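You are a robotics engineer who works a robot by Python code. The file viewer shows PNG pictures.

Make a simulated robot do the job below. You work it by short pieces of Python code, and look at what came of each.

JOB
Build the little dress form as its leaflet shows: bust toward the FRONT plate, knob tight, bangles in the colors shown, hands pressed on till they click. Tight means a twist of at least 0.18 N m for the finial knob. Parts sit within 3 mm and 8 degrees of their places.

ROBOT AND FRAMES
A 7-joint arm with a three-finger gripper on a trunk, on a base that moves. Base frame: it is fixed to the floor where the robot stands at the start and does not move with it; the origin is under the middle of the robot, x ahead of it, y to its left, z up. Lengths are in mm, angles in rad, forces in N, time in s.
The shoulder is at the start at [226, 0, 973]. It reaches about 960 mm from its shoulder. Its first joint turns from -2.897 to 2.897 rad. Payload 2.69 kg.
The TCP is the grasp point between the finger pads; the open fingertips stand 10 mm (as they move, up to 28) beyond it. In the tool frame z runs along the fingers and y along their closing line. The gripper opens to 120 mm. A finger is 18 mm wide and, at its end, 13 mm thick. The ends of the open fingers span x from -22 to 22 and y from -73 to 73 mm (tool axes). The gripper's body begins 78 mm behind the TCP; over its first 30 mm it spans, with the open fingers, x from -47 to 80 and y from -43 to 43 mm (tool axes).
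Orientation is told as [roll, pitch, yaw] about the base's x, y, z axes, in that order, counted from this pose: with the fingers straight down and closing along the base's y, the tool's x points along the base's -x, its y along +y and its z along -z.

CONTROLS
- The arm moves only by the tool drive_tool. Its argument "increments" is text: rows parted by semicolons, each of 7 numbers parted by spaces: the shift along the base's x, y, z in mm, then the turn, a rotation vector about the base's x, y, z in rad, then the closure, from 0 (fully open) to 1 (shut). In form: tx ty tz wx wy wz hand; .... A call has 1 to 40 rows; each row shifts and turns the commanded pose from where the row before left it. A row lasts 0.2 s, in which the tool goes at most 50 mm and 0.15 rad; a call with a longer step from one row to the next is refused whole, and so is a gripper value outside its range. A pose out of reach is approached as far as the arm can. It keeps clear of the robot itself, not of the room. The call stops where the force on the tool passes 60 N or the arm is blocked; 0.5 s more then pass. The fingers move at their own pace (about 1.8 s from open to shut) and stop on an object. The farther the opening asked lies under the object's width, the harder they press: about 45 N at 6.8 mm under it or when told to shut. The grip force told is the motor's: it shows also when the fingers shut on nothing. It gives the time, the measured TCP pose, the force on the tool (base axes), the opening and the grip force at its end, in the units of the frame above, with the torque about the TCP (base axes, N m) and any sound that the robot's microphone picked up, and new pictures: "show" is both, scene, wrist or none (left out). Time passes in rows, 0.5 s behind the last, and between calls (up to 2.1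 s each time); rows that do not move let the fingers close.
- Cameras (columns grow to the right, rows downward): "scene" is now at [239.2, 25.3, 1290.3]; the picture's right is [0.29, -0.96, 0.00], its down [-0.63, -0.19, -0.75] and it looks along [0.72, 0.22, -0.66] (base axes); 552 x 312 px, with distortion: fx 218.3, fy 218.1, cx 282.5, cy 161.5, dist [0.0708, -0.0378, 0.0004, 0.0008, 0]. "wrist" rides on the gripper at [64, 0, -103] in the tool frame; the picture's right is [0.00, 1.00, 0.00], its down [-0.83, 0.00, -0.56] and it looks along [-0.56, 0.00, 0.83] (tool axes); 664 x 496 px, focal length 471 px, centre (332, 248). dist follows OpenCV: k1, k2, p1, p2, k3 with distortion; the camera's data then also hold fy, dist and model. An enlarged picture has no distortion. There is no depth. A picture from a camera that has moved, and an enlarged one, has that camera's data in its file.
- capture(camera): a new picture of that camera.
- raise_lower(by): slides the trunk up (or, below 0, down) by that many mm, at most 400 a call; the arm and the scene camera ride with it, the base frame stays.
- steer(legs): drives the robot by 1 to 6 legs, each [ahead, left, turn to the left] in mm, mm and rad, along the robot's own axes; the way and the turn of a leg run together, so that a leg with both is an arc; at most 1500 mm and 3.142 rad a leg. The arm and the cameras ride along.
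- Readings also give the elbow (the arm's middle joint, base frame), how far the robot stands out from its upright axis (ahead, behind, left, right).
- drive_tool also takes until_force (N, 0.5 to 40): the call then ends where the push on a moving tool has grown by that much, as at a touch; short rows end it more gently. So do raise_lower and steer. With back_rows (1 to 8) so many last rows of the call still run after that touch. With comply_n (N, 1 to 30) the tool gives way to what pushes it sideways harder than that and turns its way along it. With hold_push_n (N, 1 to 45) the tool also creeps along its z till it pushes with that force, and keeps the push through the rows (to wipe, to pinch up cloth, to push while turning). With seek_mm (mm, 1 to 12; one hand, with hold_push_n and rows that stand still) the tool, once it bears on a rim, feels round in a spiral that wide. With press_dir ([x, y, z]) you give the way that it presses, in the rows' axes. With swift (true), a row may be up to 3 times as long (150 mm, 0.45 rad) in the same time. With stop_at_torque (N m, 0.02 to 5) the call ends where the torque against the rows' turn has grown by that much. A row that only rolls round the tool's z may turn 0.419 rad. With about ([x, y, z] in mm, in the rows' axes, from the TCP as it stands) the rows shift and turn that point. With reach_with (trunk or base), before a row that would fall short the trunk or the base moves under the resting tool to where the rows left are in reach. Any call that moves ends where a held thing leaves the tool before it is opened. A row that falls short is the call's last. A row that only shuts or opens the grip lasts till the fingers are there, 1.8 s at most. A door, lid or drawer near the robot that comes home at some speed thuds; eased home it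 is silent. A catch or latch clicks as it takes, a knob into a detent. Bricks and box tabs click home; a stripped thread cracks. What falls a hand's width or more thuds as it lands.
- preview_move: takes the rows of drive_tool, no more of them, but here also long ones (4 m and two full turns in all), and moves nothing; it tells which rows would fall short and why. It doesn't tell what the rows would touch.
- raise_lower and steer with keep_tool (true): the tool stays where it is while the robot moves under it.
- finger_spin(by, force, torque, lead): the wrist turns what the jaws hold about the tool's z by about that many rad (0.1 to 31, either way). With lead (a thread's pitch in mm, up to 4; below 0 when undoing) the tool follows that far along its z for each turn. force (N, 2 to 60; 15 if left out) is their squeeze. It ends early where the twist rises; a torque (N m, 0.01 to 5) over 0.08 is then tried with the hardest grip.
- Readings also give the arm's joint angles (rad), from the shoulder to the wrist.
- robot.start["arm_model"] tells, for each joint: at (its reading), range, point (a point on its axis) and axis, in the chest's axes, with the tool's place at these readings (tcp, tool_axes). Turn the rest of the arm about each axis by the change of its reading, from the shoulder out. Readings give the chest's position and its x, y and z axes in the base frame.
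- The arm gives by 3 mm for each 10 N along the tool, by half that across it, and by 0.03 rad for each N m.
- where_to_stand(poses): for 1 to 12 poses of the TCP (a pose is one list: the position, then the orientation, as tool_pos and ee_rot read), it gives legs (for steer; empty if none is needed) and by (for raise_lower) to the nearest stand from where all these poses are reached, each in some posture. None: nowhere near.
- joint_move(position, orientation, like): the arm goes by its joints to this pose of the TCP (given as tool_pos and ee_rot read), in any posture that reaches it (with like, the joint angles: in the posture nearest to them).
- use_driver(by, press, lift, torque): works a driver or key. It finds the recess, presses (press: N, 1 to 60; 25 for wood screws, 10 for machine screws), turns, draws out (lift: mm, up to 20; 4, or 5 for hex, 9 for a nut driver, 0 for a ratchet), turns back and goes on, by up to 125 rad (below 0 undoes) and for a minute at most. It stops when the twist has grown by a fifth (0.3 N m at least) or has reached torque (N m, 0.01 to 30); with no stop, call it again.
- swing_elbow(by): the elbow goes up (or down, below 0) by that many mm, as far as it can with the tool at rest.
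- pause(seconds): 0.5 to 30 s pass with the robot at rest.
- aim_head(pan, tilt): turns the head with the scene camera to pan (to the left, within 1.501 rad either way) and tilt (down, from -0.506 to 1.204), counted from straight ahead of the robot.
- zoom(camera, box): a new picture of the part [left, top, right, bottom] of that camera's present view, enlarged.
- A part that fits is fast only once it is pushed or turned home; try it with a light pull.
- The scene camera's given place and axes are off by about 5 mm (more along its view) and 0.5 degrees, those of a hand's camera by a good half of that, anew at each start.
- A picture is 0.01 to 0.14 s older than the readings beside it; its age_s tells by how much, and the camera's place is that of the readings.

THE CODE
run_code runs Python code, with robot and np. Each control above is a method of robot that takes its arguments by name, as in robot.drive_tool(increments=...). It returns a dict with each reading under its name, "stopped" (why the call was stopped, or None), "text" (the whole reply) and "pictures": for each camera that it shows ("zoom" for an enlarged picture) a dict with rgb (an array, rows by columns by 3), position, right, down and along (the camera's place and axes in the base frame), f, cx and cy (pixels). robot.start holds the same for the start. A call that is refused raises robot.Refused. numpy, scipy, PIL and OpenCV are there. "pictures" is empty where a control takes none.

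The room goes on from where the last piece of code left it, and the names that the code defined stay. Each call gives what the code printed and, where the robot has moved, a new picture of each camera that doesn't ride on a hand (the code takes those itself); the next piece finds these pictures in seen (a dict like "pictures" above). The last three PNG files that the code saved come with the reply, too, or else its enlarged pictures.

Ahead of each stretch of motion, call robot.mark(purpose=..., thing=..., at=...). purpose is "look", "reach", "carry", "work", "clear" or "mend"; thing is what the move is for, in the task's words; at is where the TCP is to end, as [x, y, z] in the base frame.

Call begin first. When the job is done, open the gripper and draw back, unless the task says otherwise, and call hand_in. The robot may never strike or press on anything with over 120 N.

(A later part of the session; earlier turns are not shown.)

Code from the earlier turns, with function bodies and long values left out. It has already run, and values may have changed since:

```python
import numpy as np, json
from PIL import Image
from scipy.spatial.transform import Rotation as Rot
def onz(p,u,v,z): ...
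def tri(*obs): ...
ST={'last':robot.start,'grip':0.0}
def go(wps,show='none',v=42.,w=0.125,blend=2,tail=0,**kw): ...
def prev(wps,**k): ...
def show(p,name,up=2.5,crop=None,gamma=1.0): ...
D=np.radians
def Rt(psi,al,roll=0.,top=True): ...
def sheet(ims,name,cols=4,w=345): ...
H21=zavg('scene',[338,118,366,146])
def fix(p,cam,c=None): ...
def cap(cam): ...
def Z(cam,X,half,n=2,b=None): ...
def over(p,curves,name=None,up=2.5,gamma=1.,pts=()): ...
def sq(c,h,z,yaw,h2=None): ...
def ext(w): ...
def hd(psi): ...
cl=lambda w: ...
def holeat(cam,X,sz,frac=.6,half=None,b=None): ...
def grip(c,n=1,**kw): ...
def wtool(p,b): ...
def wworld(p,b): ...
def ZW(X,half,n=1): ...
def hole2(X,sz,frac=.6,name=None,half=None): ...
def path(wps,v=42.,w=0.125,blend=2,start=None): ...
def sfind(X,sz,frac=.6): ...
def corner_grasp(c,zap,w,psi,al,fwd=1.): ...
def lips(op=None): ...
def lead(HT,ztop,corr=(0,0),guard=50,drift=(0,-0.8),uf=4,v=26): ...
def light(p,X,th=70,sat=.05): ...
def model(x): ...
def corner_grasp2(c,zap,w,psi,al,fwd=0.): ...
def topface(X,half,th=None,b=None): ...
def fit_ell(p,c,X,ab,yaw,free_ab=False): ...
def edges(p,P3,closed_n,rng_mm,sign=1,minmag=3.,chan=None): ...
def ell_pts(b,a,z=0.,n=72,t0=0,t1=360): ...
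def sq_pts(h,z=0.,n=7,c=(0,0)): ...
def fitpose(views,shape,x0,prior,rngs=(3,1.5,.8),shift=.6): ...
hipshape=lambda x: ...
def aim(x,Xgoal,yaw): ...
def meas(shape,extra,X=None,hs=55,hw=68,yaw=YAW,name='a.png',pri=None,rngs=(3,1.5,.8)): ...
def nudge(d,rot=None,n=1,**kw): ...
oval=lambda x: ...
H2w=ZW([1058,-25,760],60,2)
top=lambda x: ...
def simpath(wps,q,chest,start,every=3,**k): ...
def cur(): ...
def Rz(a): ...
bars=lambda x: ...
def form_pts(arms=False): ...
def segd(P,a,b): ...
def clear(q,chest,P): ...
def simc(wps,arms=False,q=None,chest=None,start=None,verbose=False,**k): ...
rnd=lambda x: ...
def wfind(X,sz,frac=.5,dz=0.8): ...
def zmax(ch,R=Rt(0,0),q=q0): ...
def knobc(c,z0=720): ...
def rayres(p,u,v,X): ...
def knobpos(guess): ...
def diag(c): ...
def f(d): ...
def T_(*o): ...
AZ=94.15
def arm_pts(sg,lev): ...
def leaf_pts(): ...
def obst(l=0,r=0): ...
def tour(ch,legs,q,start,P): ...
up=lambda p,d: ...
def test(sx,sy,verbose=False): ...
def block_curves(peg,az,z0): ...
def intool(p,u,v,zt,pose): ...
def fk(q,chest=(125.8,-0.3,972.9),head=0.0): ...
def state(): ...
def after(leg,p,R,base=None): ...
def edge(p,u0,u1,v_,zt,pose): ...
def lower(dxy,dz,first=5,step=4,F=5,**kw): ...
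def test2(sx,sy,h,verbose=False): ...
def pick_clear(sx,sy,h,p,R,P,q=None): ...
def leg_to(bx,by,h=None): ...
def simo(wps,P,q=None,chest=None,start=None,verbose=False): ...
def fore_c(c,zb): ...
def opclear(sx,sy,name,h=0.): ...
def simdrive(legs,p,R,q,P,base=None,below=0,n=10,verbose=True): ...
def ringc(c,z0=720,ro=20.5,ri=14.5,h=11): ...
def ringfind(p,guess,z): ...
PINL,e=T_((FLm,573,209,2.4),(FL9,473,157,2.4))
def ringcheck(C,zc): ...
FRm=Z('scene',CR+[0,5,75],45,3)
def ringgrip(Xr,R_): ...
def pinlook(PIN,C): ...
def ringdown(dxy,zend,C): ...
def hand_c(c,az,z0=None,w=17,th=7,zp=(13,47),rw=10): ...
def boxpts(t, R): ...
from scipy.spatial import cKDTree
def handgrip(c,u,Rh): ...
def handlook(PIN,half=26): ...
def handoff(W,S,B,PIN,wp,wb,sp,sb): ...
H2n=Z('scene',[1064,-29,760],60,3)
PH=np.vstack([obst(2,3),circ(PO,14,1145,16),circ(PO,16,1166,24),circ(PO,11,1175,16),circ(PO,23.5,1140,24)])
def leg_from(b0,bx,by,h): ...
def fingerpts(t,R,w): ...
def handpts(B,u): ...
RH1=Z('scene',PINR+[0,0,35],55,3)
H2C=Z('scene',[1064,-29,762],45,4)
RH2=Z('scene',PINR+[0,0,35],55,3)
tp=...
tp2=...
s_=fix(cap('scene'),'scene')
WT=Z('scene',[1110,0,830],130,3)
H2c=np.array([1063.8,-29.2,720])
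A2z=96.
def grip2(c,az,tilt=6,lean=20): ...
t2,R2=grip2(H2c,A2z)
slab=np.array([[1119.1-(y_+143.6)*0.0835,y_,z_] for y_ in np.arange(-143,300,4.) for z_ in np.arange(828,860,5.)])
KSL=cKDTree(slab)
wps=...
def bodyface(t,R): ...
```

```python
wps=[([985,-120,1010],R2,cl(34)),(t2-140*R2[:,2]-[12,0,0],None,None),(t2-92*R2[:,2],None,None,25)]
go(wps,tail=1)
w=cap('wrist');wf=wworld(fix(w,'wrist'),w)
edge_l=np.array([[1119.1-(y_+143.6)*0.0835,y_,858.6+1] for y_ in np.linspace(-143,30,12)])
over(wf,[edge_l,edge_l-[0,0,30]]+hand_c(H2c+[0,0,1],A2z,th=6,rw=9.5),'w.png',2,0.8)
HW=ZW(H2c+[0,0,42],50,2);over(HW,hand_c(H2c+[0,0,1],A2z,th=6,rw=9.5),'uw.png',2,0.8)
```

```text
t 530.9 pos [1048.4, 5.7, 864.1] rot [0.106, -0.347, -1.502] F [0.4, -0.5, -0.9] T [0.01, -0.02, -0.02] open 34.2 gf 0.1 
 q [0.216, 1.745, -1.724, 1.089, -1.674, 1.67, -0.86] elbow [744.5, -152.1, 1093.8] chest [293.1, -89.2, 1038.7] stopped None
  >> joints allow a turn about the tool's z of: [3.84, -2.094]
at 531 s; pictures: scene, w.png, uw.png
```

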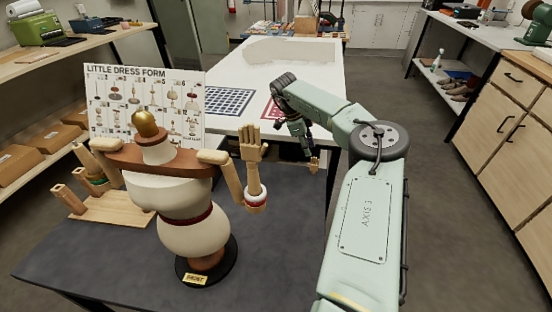

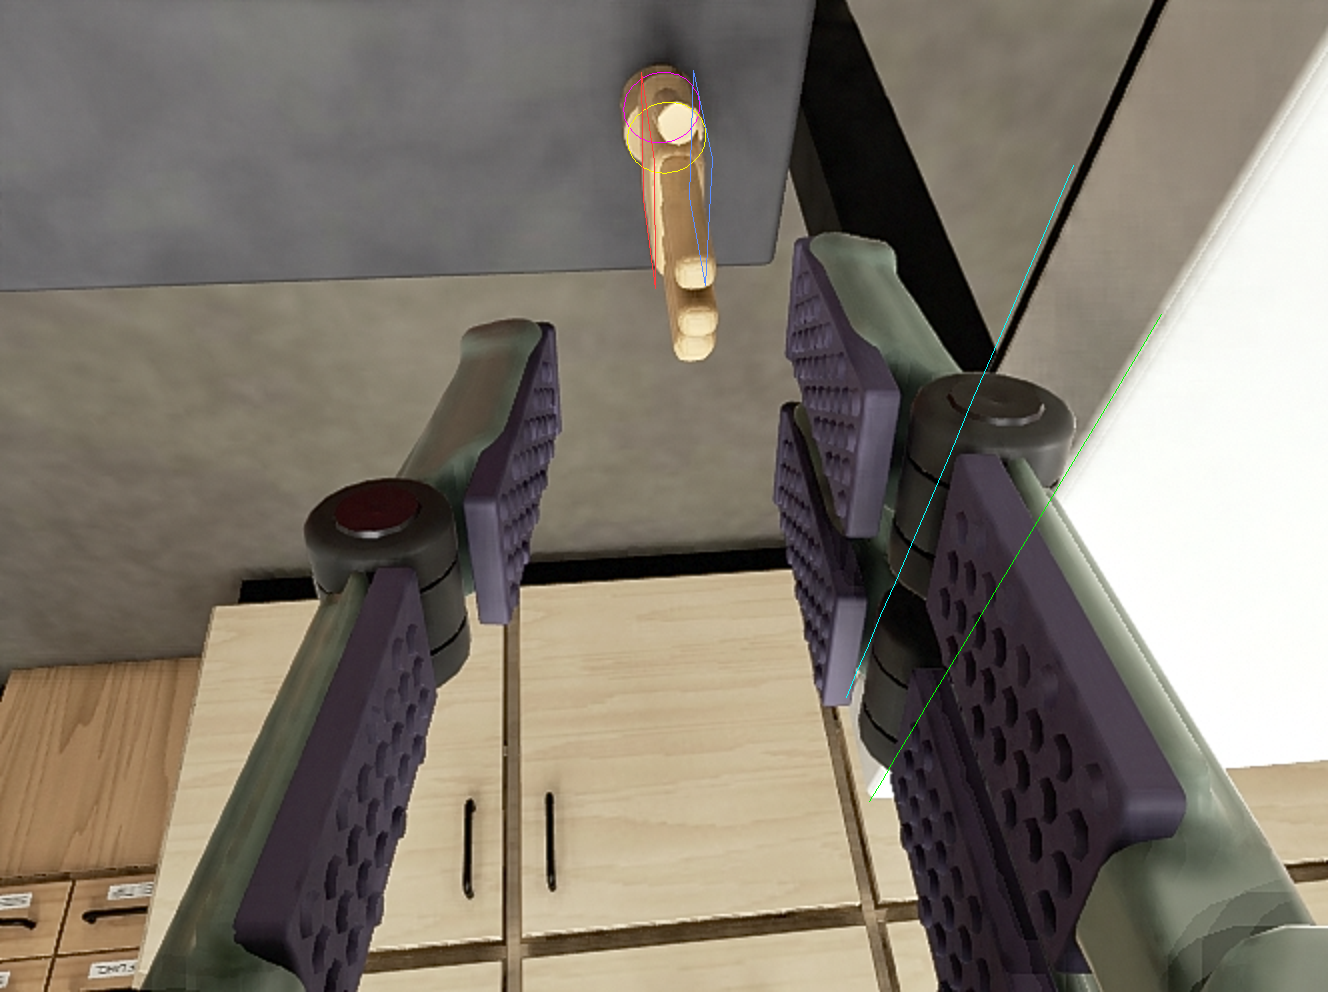

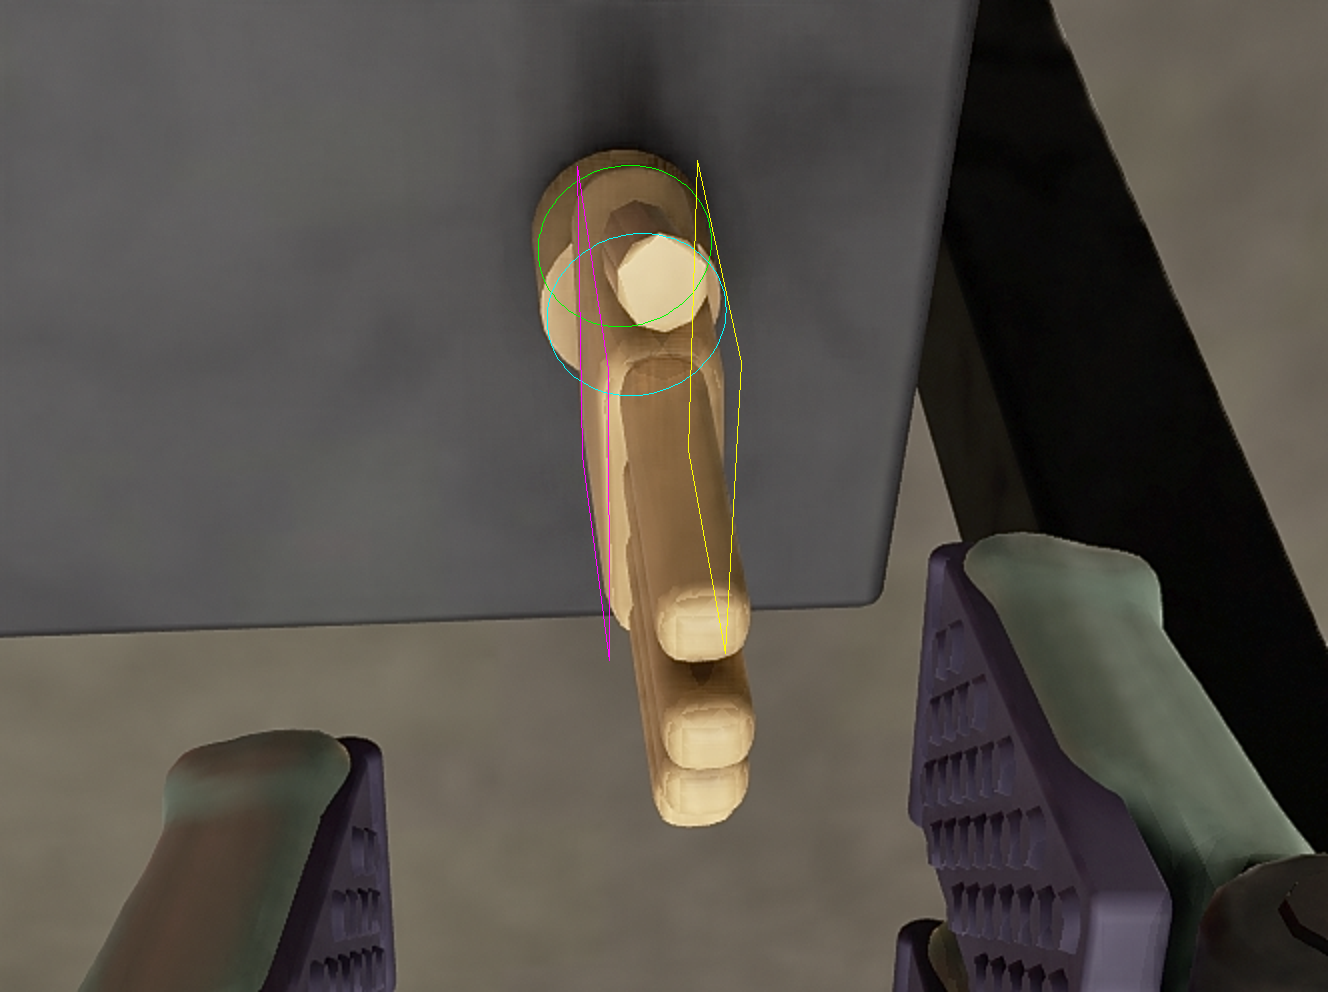

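```python
import inspect
print(cur()); print(state())
```

```text
(array([1048.4,    5.7,  864.1]), array([[-0.07,  0.99,  0.13],
       [ 0.94,  0.1 , -0.33],
       [-0.34,  0.1 , -0.93]]))
(array([ 0.22,  1.75, -1.72,  1.09, -1.67,  1.67, -0.86]), array([ 293.1 ,  -89.2 , 1038.7 ,   -0.04]))
at 531 s; pictures: none, as the robot has not moved
```

```python
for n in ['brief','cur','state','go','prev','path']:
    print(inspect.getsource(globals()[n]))
print(ST['grip'], cl(34), ST['last'].keys())
print(H2c,A2z,t2)
Hc2=np.array([1062.9,-27.7,720.])
t2,R2=grip2(Hc2,A2z,tilt=6,lean=20)
t0,Rc=cur()
print(t2,t0,R2[:,2],(t2-t0),np.linalg.norm(t2-t0),Rot.from_matrix(R2@Rc.T).magnitude())
from scipy.spatial import cKDTree
hp=handpts(Hc2,-hd(A2z))
hp2=handpts(Hc2,hd(A2z))
print('thumb side pts', hp[-1],hp2[-1])
for w in (30,34):
  for s in np.linspace(0,1,9):
    t=t0+(t2-t0)*s
    fp=fingerpts(t,R2,w)
    print(w,round(s,2),np.round(t),'finger-hand',round(cKDTree(np.r_[hp,hp2]).query(fp)[0].min(),1),'slab',round(cKDTree(KSL).query(np.r_[boxpts(t,R2),bodyface(t,R2),fp])[0].min(),1),'minz',round(fp[:,2].min(),1))
```

```text
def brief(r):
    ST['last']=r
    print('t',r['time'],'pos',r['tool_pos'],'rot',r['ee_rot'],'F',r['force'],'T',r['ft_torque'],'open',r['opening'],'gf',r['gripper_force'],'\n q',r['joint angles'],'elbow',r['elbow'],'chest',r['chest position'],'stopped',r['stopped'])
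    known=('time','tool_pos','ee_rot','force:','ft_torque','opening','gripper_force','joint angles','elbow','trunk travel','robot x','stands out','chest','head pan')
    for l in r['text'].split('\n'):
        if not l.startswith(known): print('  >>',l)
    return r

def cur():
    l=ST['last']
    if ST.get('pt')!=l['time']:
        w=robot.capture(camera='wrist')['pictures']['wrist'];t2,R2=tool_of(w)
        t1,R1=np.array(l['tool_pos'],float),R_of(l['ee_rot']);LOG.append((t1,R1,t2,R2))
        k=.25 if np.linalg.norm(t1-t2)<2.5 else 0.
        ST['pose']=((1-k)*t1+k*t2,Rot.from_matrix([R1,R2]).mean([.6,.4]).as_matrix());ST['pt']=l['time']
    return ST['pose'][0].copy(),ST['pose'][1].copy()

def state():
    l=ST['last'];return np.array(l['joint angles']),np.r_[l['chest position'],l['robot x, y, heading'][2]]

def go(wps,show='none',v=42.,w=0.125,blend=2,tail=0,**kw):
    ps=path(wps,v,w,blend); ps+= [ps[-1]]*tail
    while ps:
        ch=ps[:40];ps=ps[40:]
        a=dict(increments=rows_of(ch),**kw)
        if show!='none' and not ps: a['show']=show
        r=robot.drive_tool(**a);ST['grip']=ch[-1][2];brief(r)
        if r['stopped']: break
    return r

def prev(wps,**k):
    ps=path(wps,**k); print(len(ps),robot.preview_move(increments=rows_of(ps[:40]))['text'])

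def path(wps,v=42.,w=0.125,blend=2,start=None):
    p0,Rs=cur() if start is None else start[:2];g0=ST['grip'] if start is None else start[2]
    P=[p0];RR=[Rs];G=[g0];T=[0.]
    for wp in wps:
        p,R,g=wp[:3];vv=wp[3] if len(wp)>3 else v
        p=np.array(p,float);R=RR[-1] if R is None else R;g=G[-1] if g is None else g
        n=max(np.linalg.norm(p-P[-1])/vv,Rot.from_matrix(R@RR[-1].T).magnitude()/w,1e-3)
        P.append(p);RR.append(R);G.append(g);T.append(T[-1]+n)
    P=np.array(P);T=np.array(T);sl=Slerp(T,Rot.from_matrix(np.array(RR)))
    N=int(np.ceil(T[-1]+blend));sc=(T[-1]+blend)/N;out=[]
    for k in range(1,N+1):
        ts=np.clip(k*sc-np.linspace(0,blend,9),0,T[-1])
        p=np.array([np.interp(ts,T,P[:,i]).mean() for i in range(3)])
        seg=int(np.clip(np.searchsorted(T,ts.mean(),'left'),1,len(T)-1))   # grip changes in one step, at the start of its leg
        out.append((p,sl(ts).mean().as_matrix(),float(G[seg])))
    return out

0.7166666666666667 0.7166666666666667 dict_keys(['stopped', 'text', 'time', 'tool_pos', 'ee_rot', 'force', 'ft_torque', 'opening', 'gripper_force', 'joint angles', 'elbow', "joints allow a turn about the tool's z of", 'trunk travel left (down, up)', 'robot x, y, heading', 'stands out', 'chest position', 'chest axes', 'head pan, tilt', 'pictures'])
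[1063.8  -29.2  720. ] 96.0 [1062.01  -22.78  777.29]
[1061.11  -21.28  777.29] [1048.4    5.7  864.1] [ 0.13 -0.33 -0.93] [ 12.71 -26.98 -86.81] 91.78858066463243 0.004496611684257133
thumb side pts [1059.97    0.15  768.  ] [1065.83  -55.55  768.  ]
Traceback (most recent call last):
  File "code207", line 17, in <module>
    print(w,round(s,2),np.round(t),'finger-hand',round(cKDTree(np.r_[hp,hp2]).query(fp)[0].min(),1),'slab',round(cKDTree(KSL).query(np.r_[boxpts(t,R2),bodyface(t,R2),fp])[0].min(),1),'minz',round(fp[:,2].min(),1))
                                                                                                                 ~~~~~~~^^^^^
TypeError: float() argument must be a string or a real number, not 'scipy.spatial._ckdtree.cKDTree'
at 531 s; pictures: none, as the robot has not moved
```

```python
for w in (30,34):
  for s in np.linspace(0,1,9):
    t=t0+(t2-t0)*s
    fp=fingerpts(t,R2,w)
    print(w,round(s,2),np.round(t),'finger-hand',round(cKDTree(np.r_[hp,hp2]).query(fp)[0].min(),1),'slab',round(KSL.query(np.r_[boxpts(t,R2),bodyface(t,R2),fp])[0].min(),1),'minz',round(fp[:,2].min(),1))
W=ZW(Hc2+[0,0,40],70,2); over(W,hand_c(Hc2,A2z,th=6,rw=9.5),'a.png',1.5,0.8)
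show(cap('wrist'),'b.png',1.3)
```

```text
30 0.0 [1048.    6.  864.] finger-hand 38.0 slab 23.2 minz 831.9
30 0.12 [1050.    2.  853.] finger-hand 26.6 slab 20.1 minz 821.0
30 0.25 [1052.   -1.  842.] finger-hand 15.4 slab 18.9 minz 810.2
30 0.38 [1053.   -4.  832.] finger-hand 5.7 slab 17.5 minz 799.3
30 0.5 [1055.   -8.  821.] finger-hand 4.4 slab 16.3 minz 788.5
30 0.62 [1056.  -11.  810.] finger-hand 4.6 slab 15.6 minz 777.6
30 0.75 [1058.  -15.  799.] finger-hand 4.7 slab 15.2 minz 766.8
30 0.88 [1060.  -18.  788.] finger-hand 4.6 slab 13.8 minz 755.9
30 1.0 [1061.  -21.  777.] finger-hand 4.7 slab 12.4 minz 745.1
34 0.0 [1048.    6.  864.] finger-hand 38.2 slab 21.5 minz 831.7
34 0.12 [1050.    2.  853.] finger-hand 27.0 slab 18.2 minz 820.8
34 0.25 [1052.   -1.  842.] finger-hand 16.1 slab 16.9 minz 810.0
34 0.38 [1053.   -4.  832.] finger-hand 7.3 slab 15.6 minz 799.1
34 0.5 [1055.   -8.  821.] finger-hand 6.4 slab 14.4 minz 788.3
34 0.62 [1056.  -11.  810.] finger-hand 6.5 slab 13.6 minz 777.4
34 0.75 [1058.  -15.  799.] finger-hand 6.7 slab 13.4 minz 766.6
34 0.88 [1060.  -18.  788.] finger-hand 6.6 slab 13.5 minz 755.7
34 1.0 [1061.  -21.  777.] finger-hand 6.7 slab 12.4 minz 744.9
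at 531 s; pictures: a.png, b.png
```

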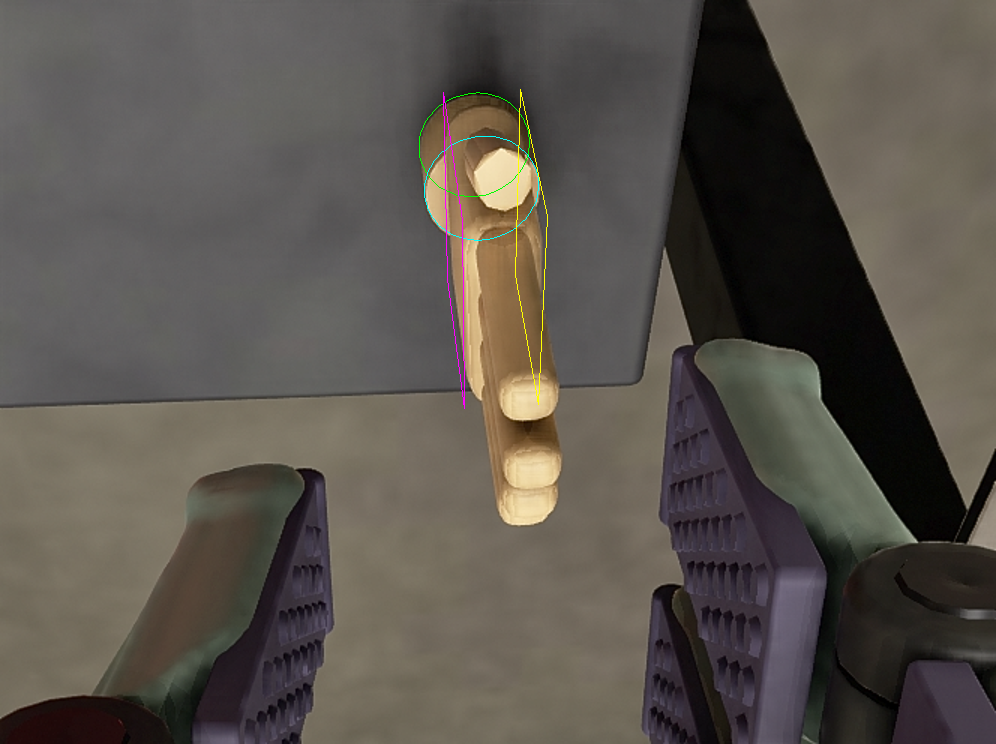

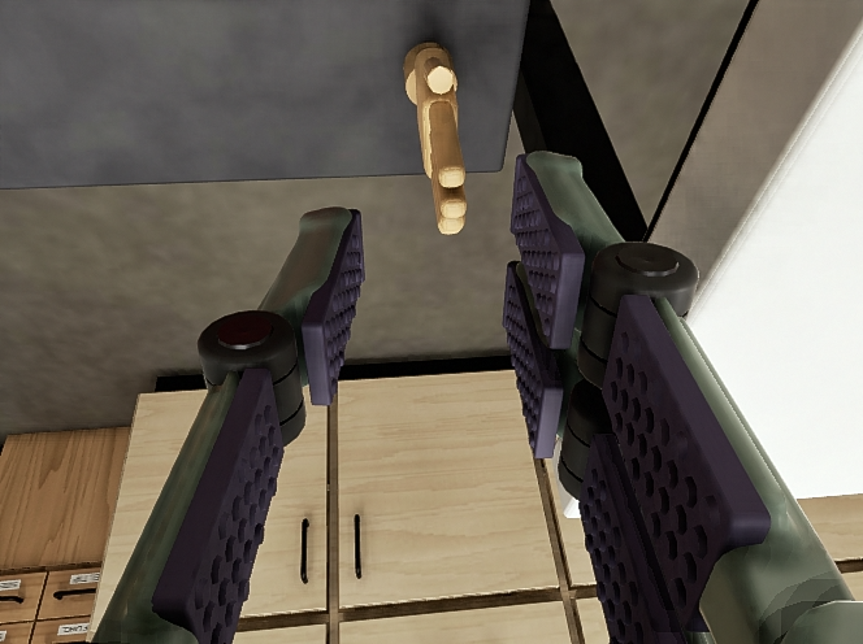

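```python
robot.mark(purpose='reach',thing='second hand',at=[float(x) for x in np.round(t2)])
r=go([(t2,R2,None)],v=20,until_force=6)
print(cur()[0]-t2)
W=ZW(Hc2+[0,0,35],55,2); over(W,hand_c(Hc2,A2z,th=6,rw=9.5),'a.png',1.5,0.8)
show(cap('wrist'),'b.png',1.3)
S=Z('scene',Hc2+[0,0,45],80,3); over(S,hand_c(Hc2,A2z,th=6,rw=9.5),'c.png',2,0.8)
```

```text
t 534.9 pos [1062.5, -19.2, 778.0] rot [0.115, -0.347, -1.503] F [-0.8, 0.8, 0.1] T [0.0, -0.02, 0.02] open 34.2 gf 0.1 
 q [0.239, 1.62, -1.778, 1.059, -1.765, 1.55, -0.869] elbow [746.1, -158.3, 1047.0] chest [293.2, -89.2, 1039.0] stopped None
  >> joints allow a turn about the tool's z of: [4.189, -2.094]
[1.64 1.78 0.88]
at 535 s; pictures: scene, a.png, b.png, c.png
```

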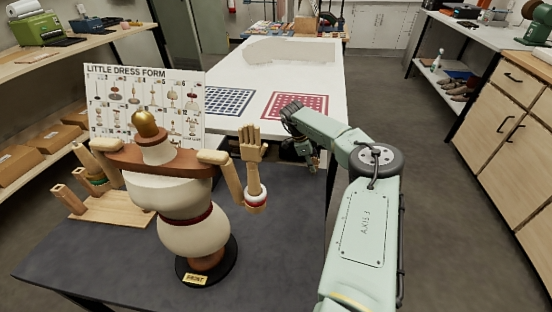

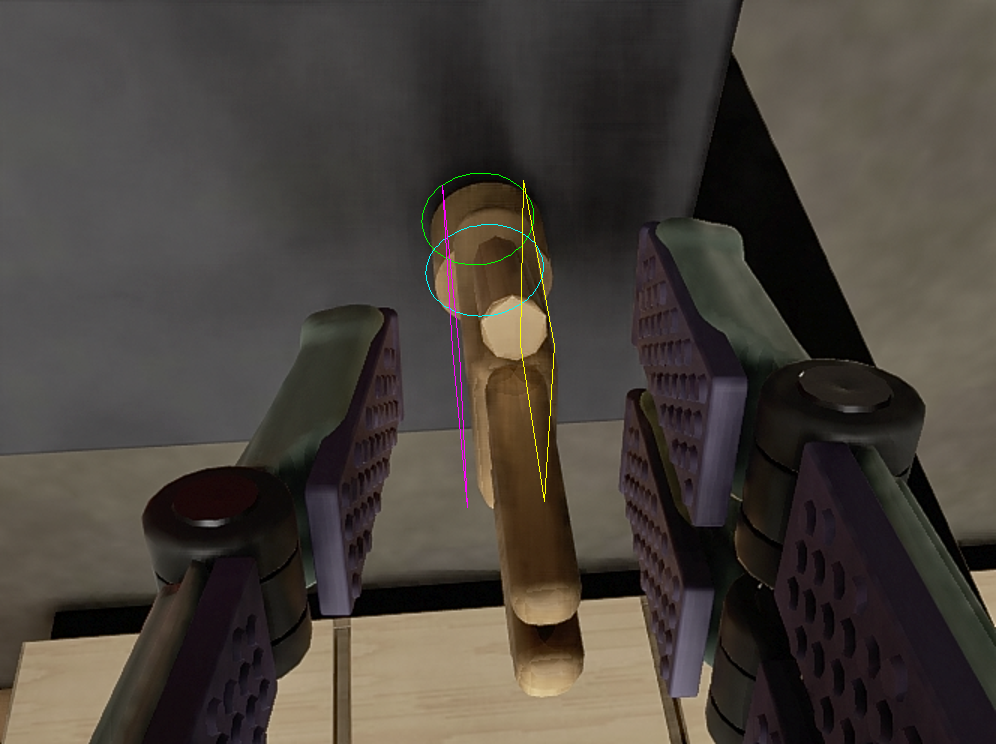

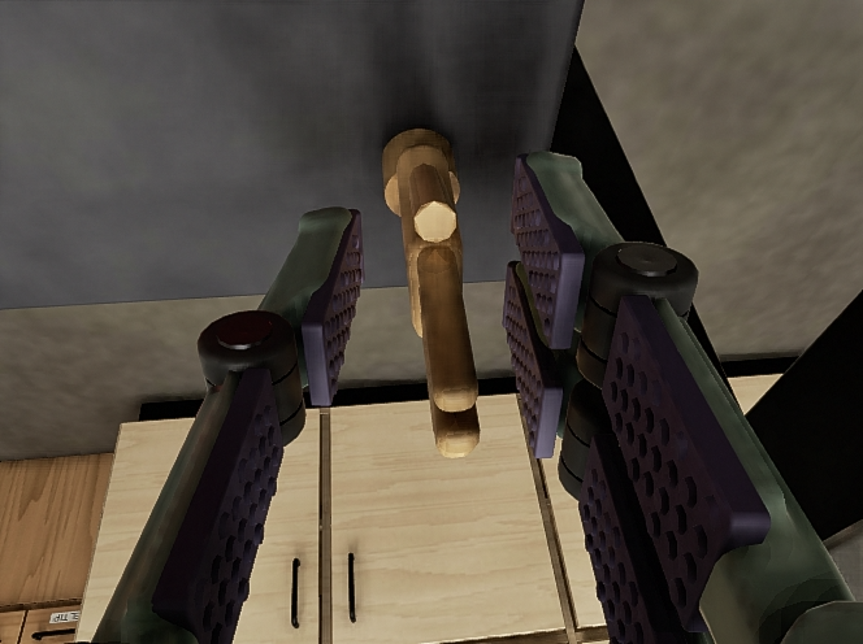

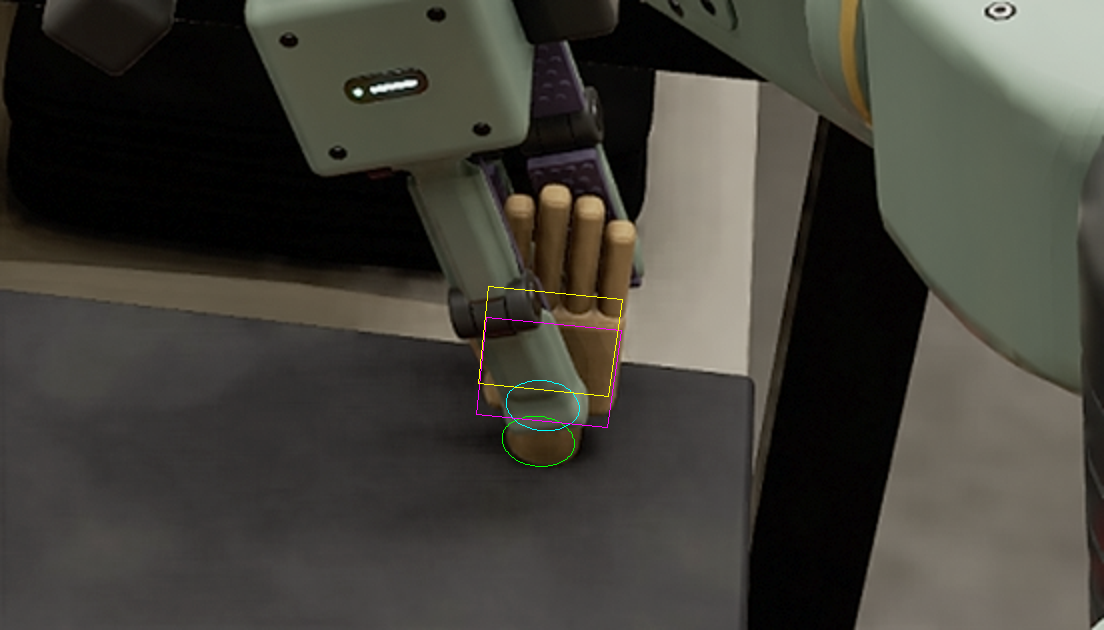

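```python
tb,Rb=cur()
r=grip(cl(2))
t,R=cur()
Hc3=np.array([1064.1,-29.2,720.])
print('pre-grasp hand base in tool',Rb.T@(Hc3-tb), 'axis',Rb.T@[0,0,1])
Wg=ZW(Hc2+[0,0,35],55,2); over(Wg,hand_c(Hc3,A2z,th=6,rw=9.5),'a.png',1.5,0.8)
S=Z('scene',Hc2+[0,0,45],80,3); over(S,hand_c(Hc3,A2z,th=6,rw=9.5),'c.png',2,0.8)
```

```text
t 536.1 pos [1064.1, -19.3, 779.4] rot [0.115, -0.347, -1.503] F [-0.2, 0.3, -0.6] T [0.01, 0.0, 0.04] open 12.2 gf 44.7 
 q [0.239, 1.62, -1.778, 1.059, -1.765, 1.552, -0.871] elbow [746.1, -158.3, 1047.0] chest [293.1, -89.2, 1039.1] stopped None
  >> mean force: [-0.15, -0.07, 0.49]
  >> joints allow a turn about the tool's z of: [4.189, -2.094]
pre-grasp hand base in tool [10.6  -5.95 57.72] axis [-0.34  0.11 -0.93]
at 536 s; pictures: scene, a.png, c.png
```

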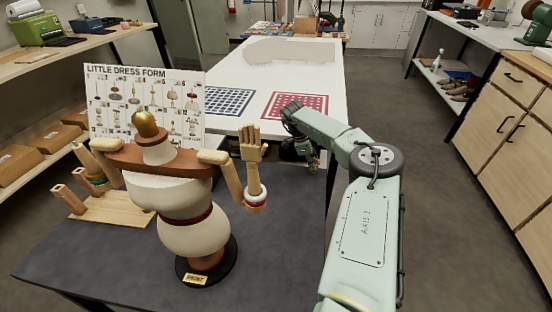

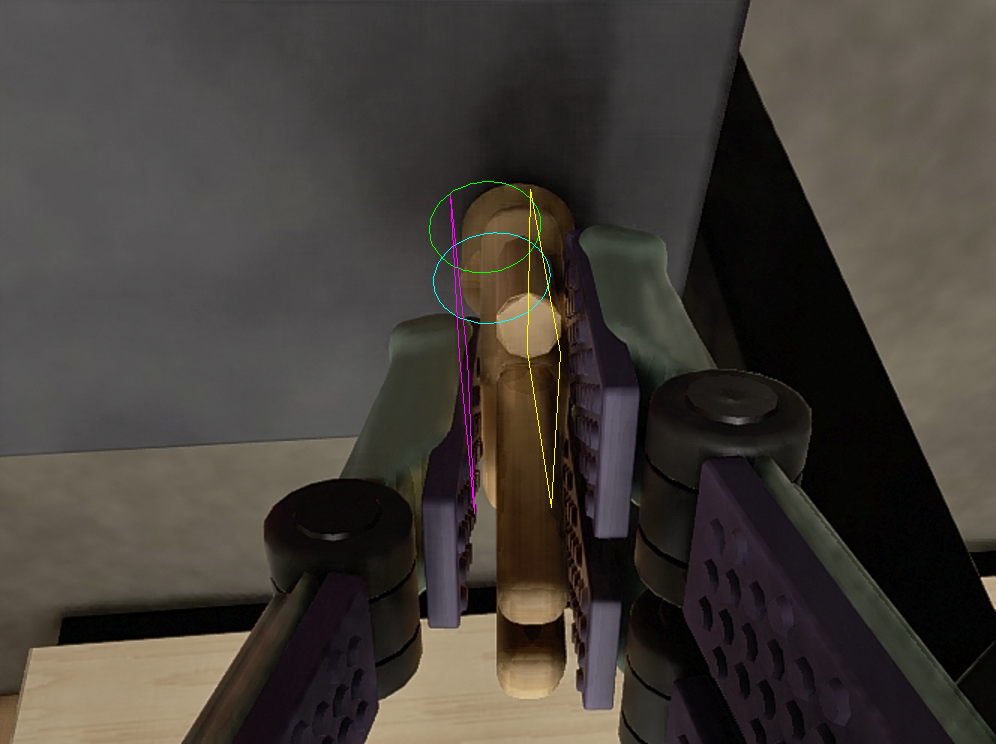

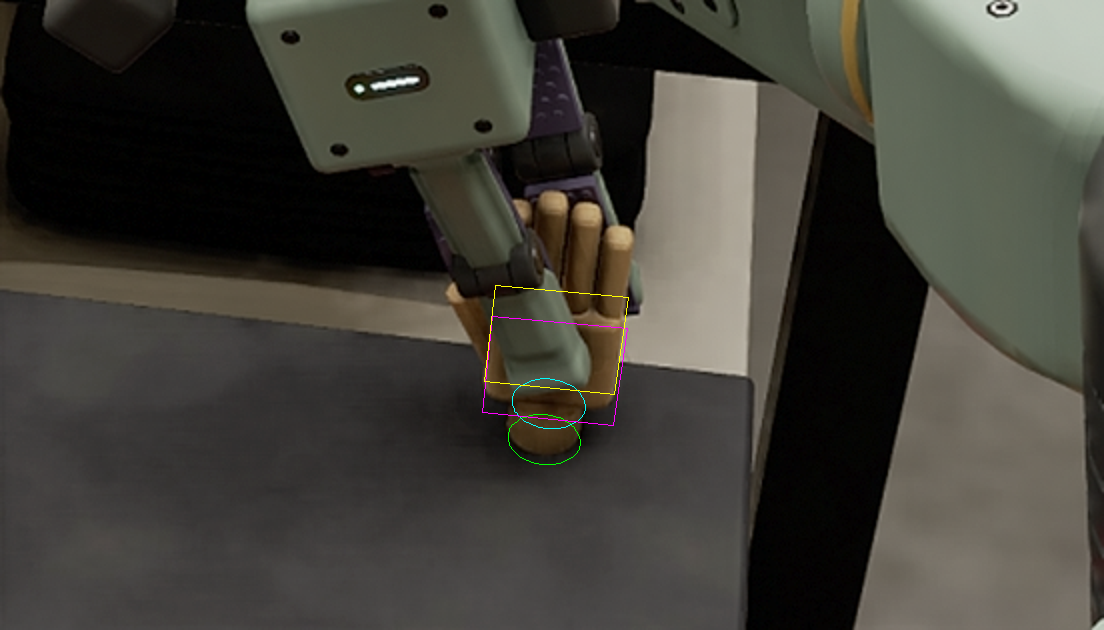

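```python
def handmodel(t,R,HB,lean):
    B=t+R@HB; a=R@np.array([-np.sin(D(lean)),0,-np.cos(D(lean))]); v=R[:,1]; u=np.cross(v,a)
    th=np.linspace(0,2*np.pi,41)
    c=lambda z,r:B+a*z+r*(np.outer(np.cos(th),u)+np.outer(np.sin(th),v))
    face=lambda s:np.array([B+u*x+v*s*6+a*z for x,z in[(-16.5,14),(16.5,14),(16.5,48),(-16.5,48),(-16.5,14)]])
    return [c(0,9.5),c(13.5,9.5),face(1),face(-1),np.array([B,B+a*83])]
HB=np.array([10.6,-0.6,57.5])
t,R=cur()
cv=handmodel(t,R,HB,20)
W=ZW(t+R@HB+[0,0,12],28,2); over(W,cv,'a.png',1.5,0.8)
S=Z('scene',t+R@HB+[0,0,40],50,4); over(S,cv,'c.png',2.4,0.8)
print(t+R@HB)
```

```text
[1070.52  -28.65  721.86]
at 536 s; pictures: a.png, c.png
```

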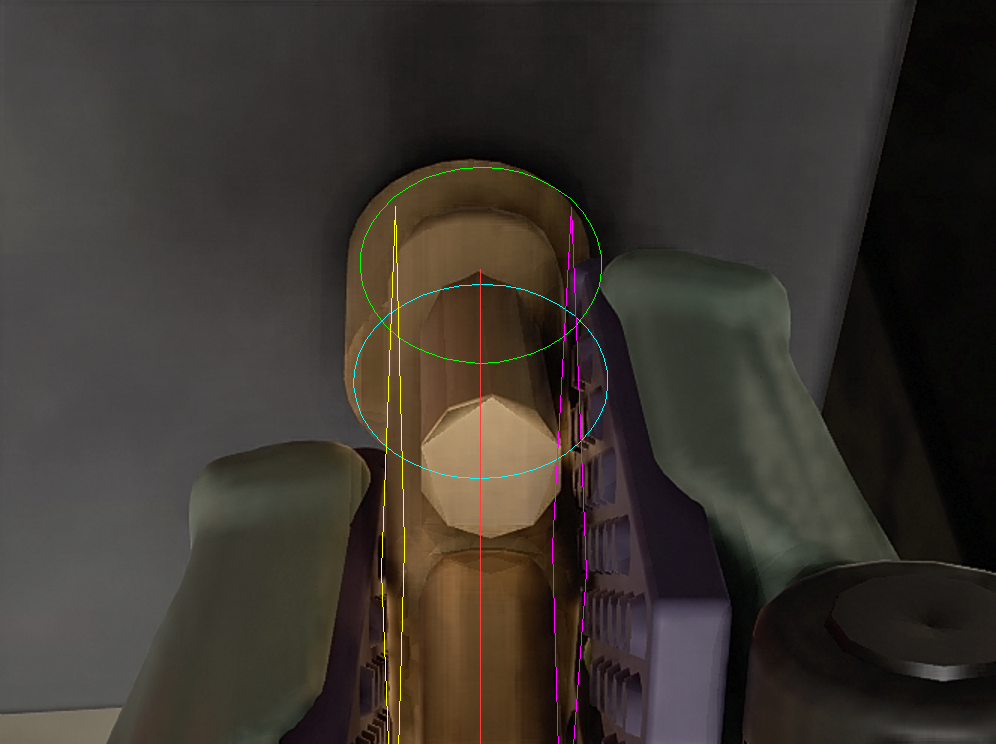

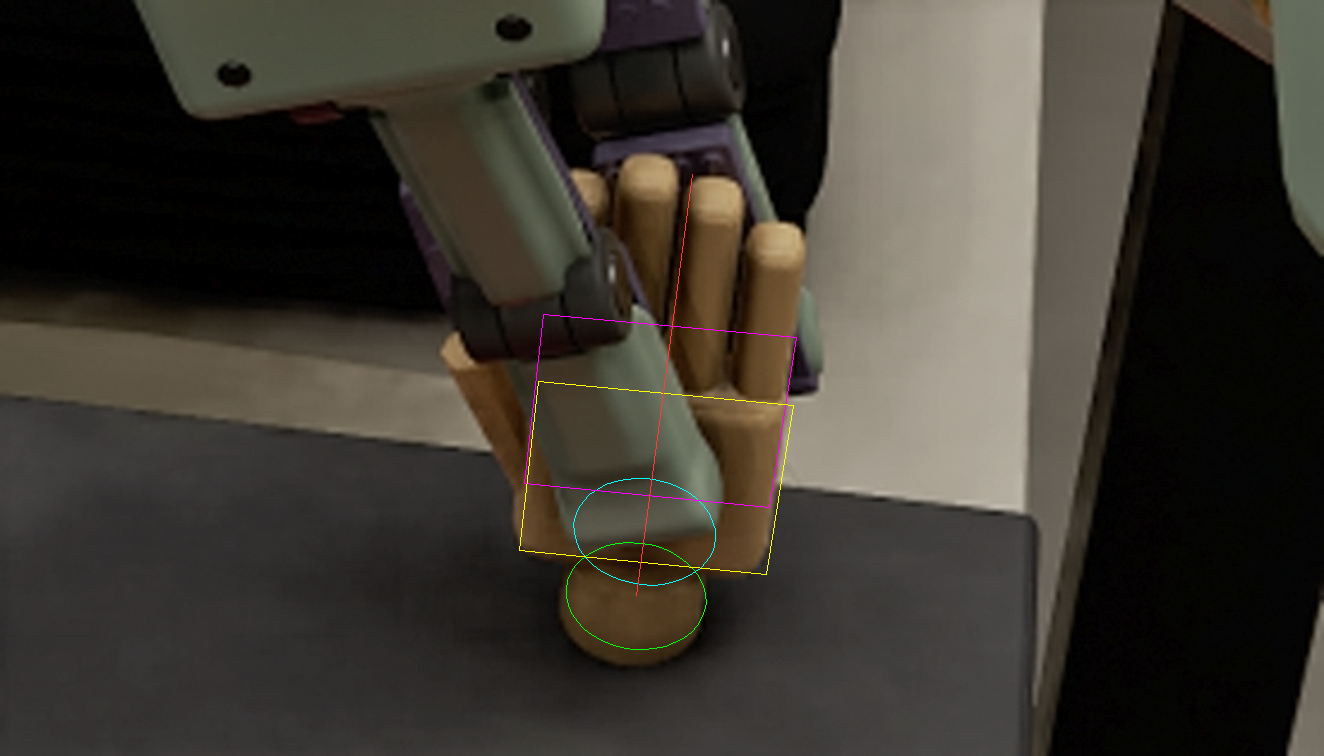

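```python
HB=np.array([11.2,-1.3,57.8])
print(ST['last']['trunk travel left (down, up)'],ST['last']['robot x, y, heading'])
t,R=cur();g=ST['grip']
wC=[(t+[-6,6,36],R,g),(np.array([950,-70,950.]),Rt(-120,8,top=False),g),(np.array([790,-100,1130.]),Rt(-190,0,top=False),g)]
q1,e1=simo(wC,PH,verbose=True)
ps=path(wC)
print('slab',[round(KSL.query(np.r_[boxpts(p,R_),bodyface(p,R_),fingerpts(p,R_,12)])[0].min()) for p,R_,_ in ps[:10]])
base=tuple(ST['last']['robot x, y, heading'])
legs=[leg_from(base,-50,-20,-0.07),leg_from((-50,-20,-0.07),-93,190,-0.1)]
print(legs)
p2,Rr2,ch2,b2=simdrive(legs,e1[0],e1[1],q1,PH,below=60,verbose=True)
RL=Rt(AZ,20,top=False);tL=PINL+[0,0,7]-RL@HB
print(tL,ch2)
wD=[(np.array([530,330,1160.]),Rt(-245,15,top=False),g),(tL+[-50,0,1],RL,g),(tL,RL,g)]
q2,e2=simo(wD,PH,q=q1,chest=ch2,start=(p2,Rr2,g),verbose=True)
```

```text
[-615.0, -2.0] [166.5, -81.4, -0.043]
rows 18 min clearance {'upper': 117, 'fore': 148, 'wrist': 137, 'cam': 221} max ik err 0.2 max q1 1.07 end q [ 1.07  2.13 -1.1   1.76 -0.9   1.85  1.06] elbow [ 553. -345. 1245.]
[1062.  -18.  790.] [ 0.25  1.64 -1.77  1.07 -1.76  1.57 -0.87] [ 748. -163. 1056.] {'upper': 117, 'fore': 148, 'wrist': 281, 'cam': 317}
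[1015.  -36.  869.] [ 0.39  1.74 -1.65  1.24 -1.61  1.72 -0.62] [ 731. -210. 1096.] {'upper': 147, 'fore': 166, 'wrist': 263, 'cam': 309}
[954. -67. 944.] [ 0.58  1.81 -1.49  1.41 -1.4   1.83 -0.27] [ 697. -268. 1127.] {'upper': 178, 'fore': 186, 'wrist': 236, 'cam': 289}
[ 904.  -79. 1002.] [ 0.72  1.89 -1.38  1.55 -1.25  1.86  0.16] [ 663. -303. 1158.] {'upper': 197, 'fore': 184, 'wrist': 197, 'cam': 263}
[ 855.  -88. 1057.] [ 0.86  1.98 -1.27  1.67 -1.11  1.86  0.57] [ 622. -327. 1193.] {'upper': 211, 'fore': 182, 'wrist': 163, 'cam': 241}
[ 806.  -97. 1112.] [ 1.01  2.09 -1.15  1.74 -0.95  1.85  0.94] [ 572. -342. 1232.] {'upper': 223, 'fore': 193, 'wrist': 139, 'cam': 223}
slab [12, 27, 43, 64, 92, 117, 144, 169, 192, 215]
[[-219.62845659656804, 49.07777174453938, -0.02700000000000001], [-60.67554469943473, 205.598941158534, -0.03]]
[144.78 -75.52  -0.05] [ 768.  -96. 1130.] {'upper': 239, 'fore': 187, 'wrist': 119, 'cam': 200, 'tool': 160, 'table': 69}
[123.07 -69.59  -0.05] [ 746.  -92. 1130.] {'upper': 253, 'fore': 179, 'wrist': 106, 'cam': 183, 'tool': 146, 'table': 91}
[101.38 -63.59  -0.05] [ 725.  -87. 1130.] {'upper': 267, 'fore': 171, 'wrist': 93, 'cam': 166, 'tool': 131, 'table': 112}
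[ 79.7  -57.54  -0.05] [ 703.  -83. 1130.] {'upper': 282, 'fore': 165, 'wrist': 83, 'cam': 151, 'tool': 119, 'table': 133}
[ 58.04 -51.43  -0.06] [ 681.  -78. 1130.] {'upper': 297, 'fore': 161, 'wrist': 75, 'cam': 137, 'tool': 110, 'table': 154}
[ 36.4  -45.26  -0.06] [ 660.  -74. 1130.] {'upper': 312, 'fore': 158, 'wrist': 71, 'cam': 124, 'tool': 105, 'table': 176}
[ 14.77 -39.03  -0.06] [ 638.  -69. 1130.] {'upper': 328, 'fore': 158, 'wrist': 70, 'cam': 112, 'tool': 104, 'table': 197}
[ -6.83 -32.75  -0.06] [ 616.  -65. 1130.] {'upper': 344, 'fore': 158, 'wrist': 71, 'cam': 104, 'tool': 104, 'table': 218}
[-28.43 -26.4   -0.07] [ 594.  -60. 1130.] {'upper': 360, 'fore': 161, 'wrist': 75, 'cam': 98, 'tool': 109, 'table': 239}
[-50.   -20.    -0.07] [ 573.  -55. 1130.] {'upper': 376, 'fore': 166, 'wrist': 83, 'cam': 97, 'tool': 118, 'table': 260}
[-54.58   0.94  -0.07] [ 568.  -36. 1130.] {'upper': 371, 'fore': 160, 'wrist': 75, 'cam': 82, 'tool': 108, 'table': 263}
[-59.1   21.9   -0.08] [ 563.  -17. 1130.] {'upper': 366, 'fore': 156, 'wrist': 67, 'cam': 69, 'tool': 99, 'table': 267}
[-63.56  42.86  -0.08] [ 559.    2. 1130.] {'upper': 361, 'fore': 153, 'wrist': 62, 'cam': 58, 'tool': 92, 'table': 270}
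[-67.96  63.84  -0.08] [ 554.   21. 1130.] {'upper': 357, 'fore': 152, 'wrist': 60, 'cam': 51, 'tool': 89, 'table': 273}
[-72.29  84.84  -0.08] [ 550.   40. 1130.] {'upper': 352, 'fore': 153, 'wrist': 61, 'cam': 47, 'tool': 90, 'table': 276}
[-76.56 105.85  -0.09] [ 545.   59. 1130.] {'upper': 348, 'fore': 155, 'wrist': 65, 'cam': 46, 'tool': 94, 'table': 278}
[-80.76 126.87  -0.09] [ 541.   78. 1130.] {'upper': 343, 'fore': 157, 'wrist': 70, 'cam': 47, 'tool': 100, 'table': 281}
[-84.9  147.9   -0.09] [ 537.   98. 1130.] {'upper': 340, 'fore': 162, 'wrist': 77, 'cam': 53, 'tool': 100, 'table': 284}
[-88.98 168.94  -0.1 ] [ 533.  117. 1130.] {'upper': 336, 'fore': 167, 'wrist': 87, 'cam': 62, 'tool': 91, 'table': 287}
[-93.  190.   -0.1] [ 528.  136. 1130.] {'upper': 333, 'fore': 172, 'wrist': 95, 'cam': 72, 'tool': 84, 'table': 289}
drive min {'upper': 239, 'fore': 152, 'wrist': 60, 'cam': 46, 'tool': 84, 'table': 69}
[ 639.17  375.79 1168.04] [  32.37  177.42 1037.5    -0.1 ]
rows 14 min clearance {'upper': 176, 'fore': 118, 'wrist': 76, 'cam': 56} max ik err 0.1 max q1 1.06 end q [ 0.37  2.15 -1.35  1.19 -0.83  1.69  2.44] elbow [ 412.   62. 1241.]
[ 528.  143. 1131.] [ 1.06  2.14 -1.11  1.74 -0.89  1.85  1.09] [ 279.  -89. 1246.] {'upper': 331, 'fore': 172, 'wrist': 93, 'cam': 74}
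[ 529.  211. 1142.] [ 0.89  2.15 -1.13  1.67 -0.81  1.85  1.53] [ 319.  -59. 1249.] {'upper': 284, 'fore': 162, 'wrist': 76, 'cam': 70}
[ 530.  287. 1153.] [ 0.72  2.16 -1.16  1.6  -0.74  1.79  2.  ] [ 353.  -24. 1250.] {'upper': 243, 'fore': 161, 'wrist': 86, 'cam': 66}
[ 555.  349. 1164.] [ 0.58  2.16 -1.21  1.49 -0.75  1.7   2.38] [ 380.   11. 1249.] {'upper': 211, 'fore': 153, 'wrist': 100, 'cam': 71}
[ 628.  376. 1168.] [ 0.4   2.16 -1.34  1.24 -0.82  1.67  2.46] [ 407.   55. 1243.] {'upper': 181, 'fore': 124, 'wrist': 93, 'cam': 58}
at 536 s; pictures: none, as the robot has not moved
```

```python
prev(wC)
robot.mark(purpose='carry',thing='second hand',at=[float(x) for x in np.round(tL)])
r=go(wC)
show(cap('wrist'),'b.png',1.3)
```

```text
18 every row is in reach
t 540.2 pos [789.2, -98.9, 1129.5] rot [-0.002, 0.001, 2.964] F [0.2, -0.2, -0.7] T [0.0, 0.02, 0.02] open 12.2 gf 44.6 
 q [1.04, 2.098, -1.079, 1.758, -0.93, 1.881, 1.091] elbow [558.6, -347.4, 1234.0] chest [293.2, -89.2, 1038.7] stopped None
  >> joints allow a turn about the tool's z of: [1.92, -4.189]
at 540 s; pictures: scene, b.png
```

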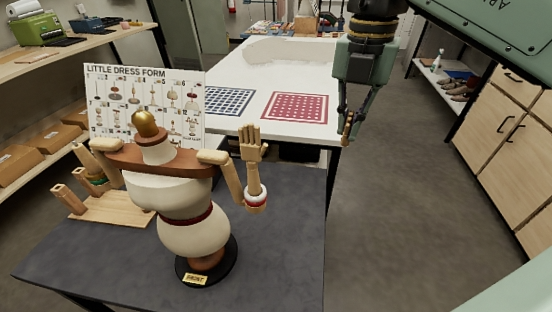

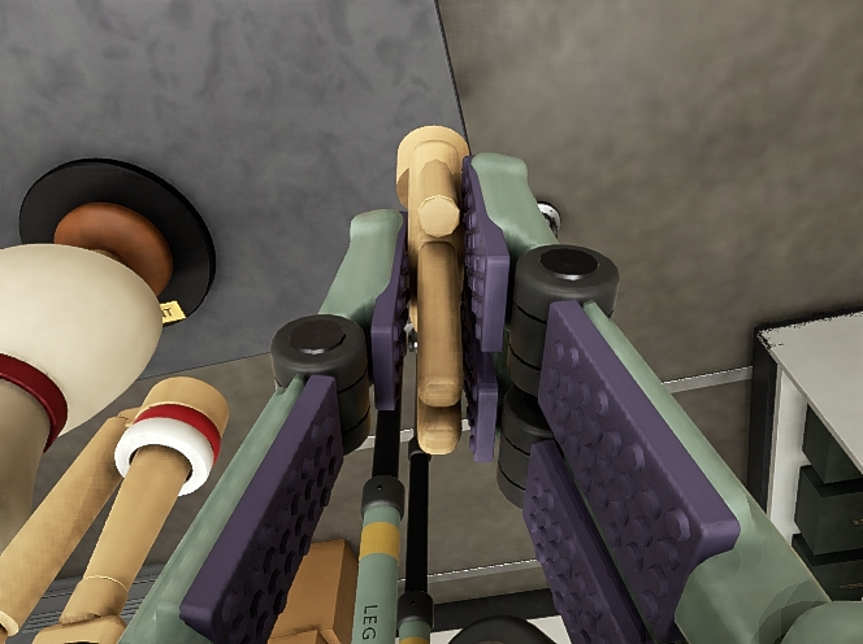

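```python
import os,glob
print(sorted(glob.glob('*.png'),key=os.path.getmtime))
t,R=cur();q,ch=state()
base=tuple(ST['last']['robot x, y, heading'])
legs=[leg_from(base,-50,-20,-0.07),leg_from((-50,-20,-0.07),-93,190,-0.1)]
p2,Rr2,ch2,b2=simdrive(legs,t,R,q,PH,below=60,verbose=False)
print(ST['last']['head pan, tilt'])
```

```text
['w0.png', 'z0.png', 'z1.png', 'z2.png', 's.png', 'k2.png', 'k.png', 'h.png', 'st.png', 'u0.png', 'u4.png', 'rk4.png', 'wl.png', 'lf.png', 'le.png', 'le2.png', 'rk.png', 'h2.png', 'h21.png', 'rings.png', 'us.png', 'fl.png', 'w.png', 'uw.png', 'a.png', 'c.png', 'b.png']
drive min {'upper': 238, 'fore': 152, 'wrist': 60, 'cam': 46, 'tool': 84, 'table': 69}
[0.295, 0.717]
at 540 s; pictures: none, as the robot has not moved
```

```python
for n in ['lf','le','le2','z0','z1','z2']:
    im=Image.open(n+'.png');print(n,im.size)
Image.open('lf.png').save('v1.png');Image.open('le.png').save('v2.png');Image.open('le2.png').save('v3.png')
```

```text
lf (1380, 787)
le (1380, 787)
le2 (1380, 787)
z0 (552, 315)
z1 (552, 315)
z2 (552, 315)
at 540 s; pictures: v1.png, v2.png, v3.png
```

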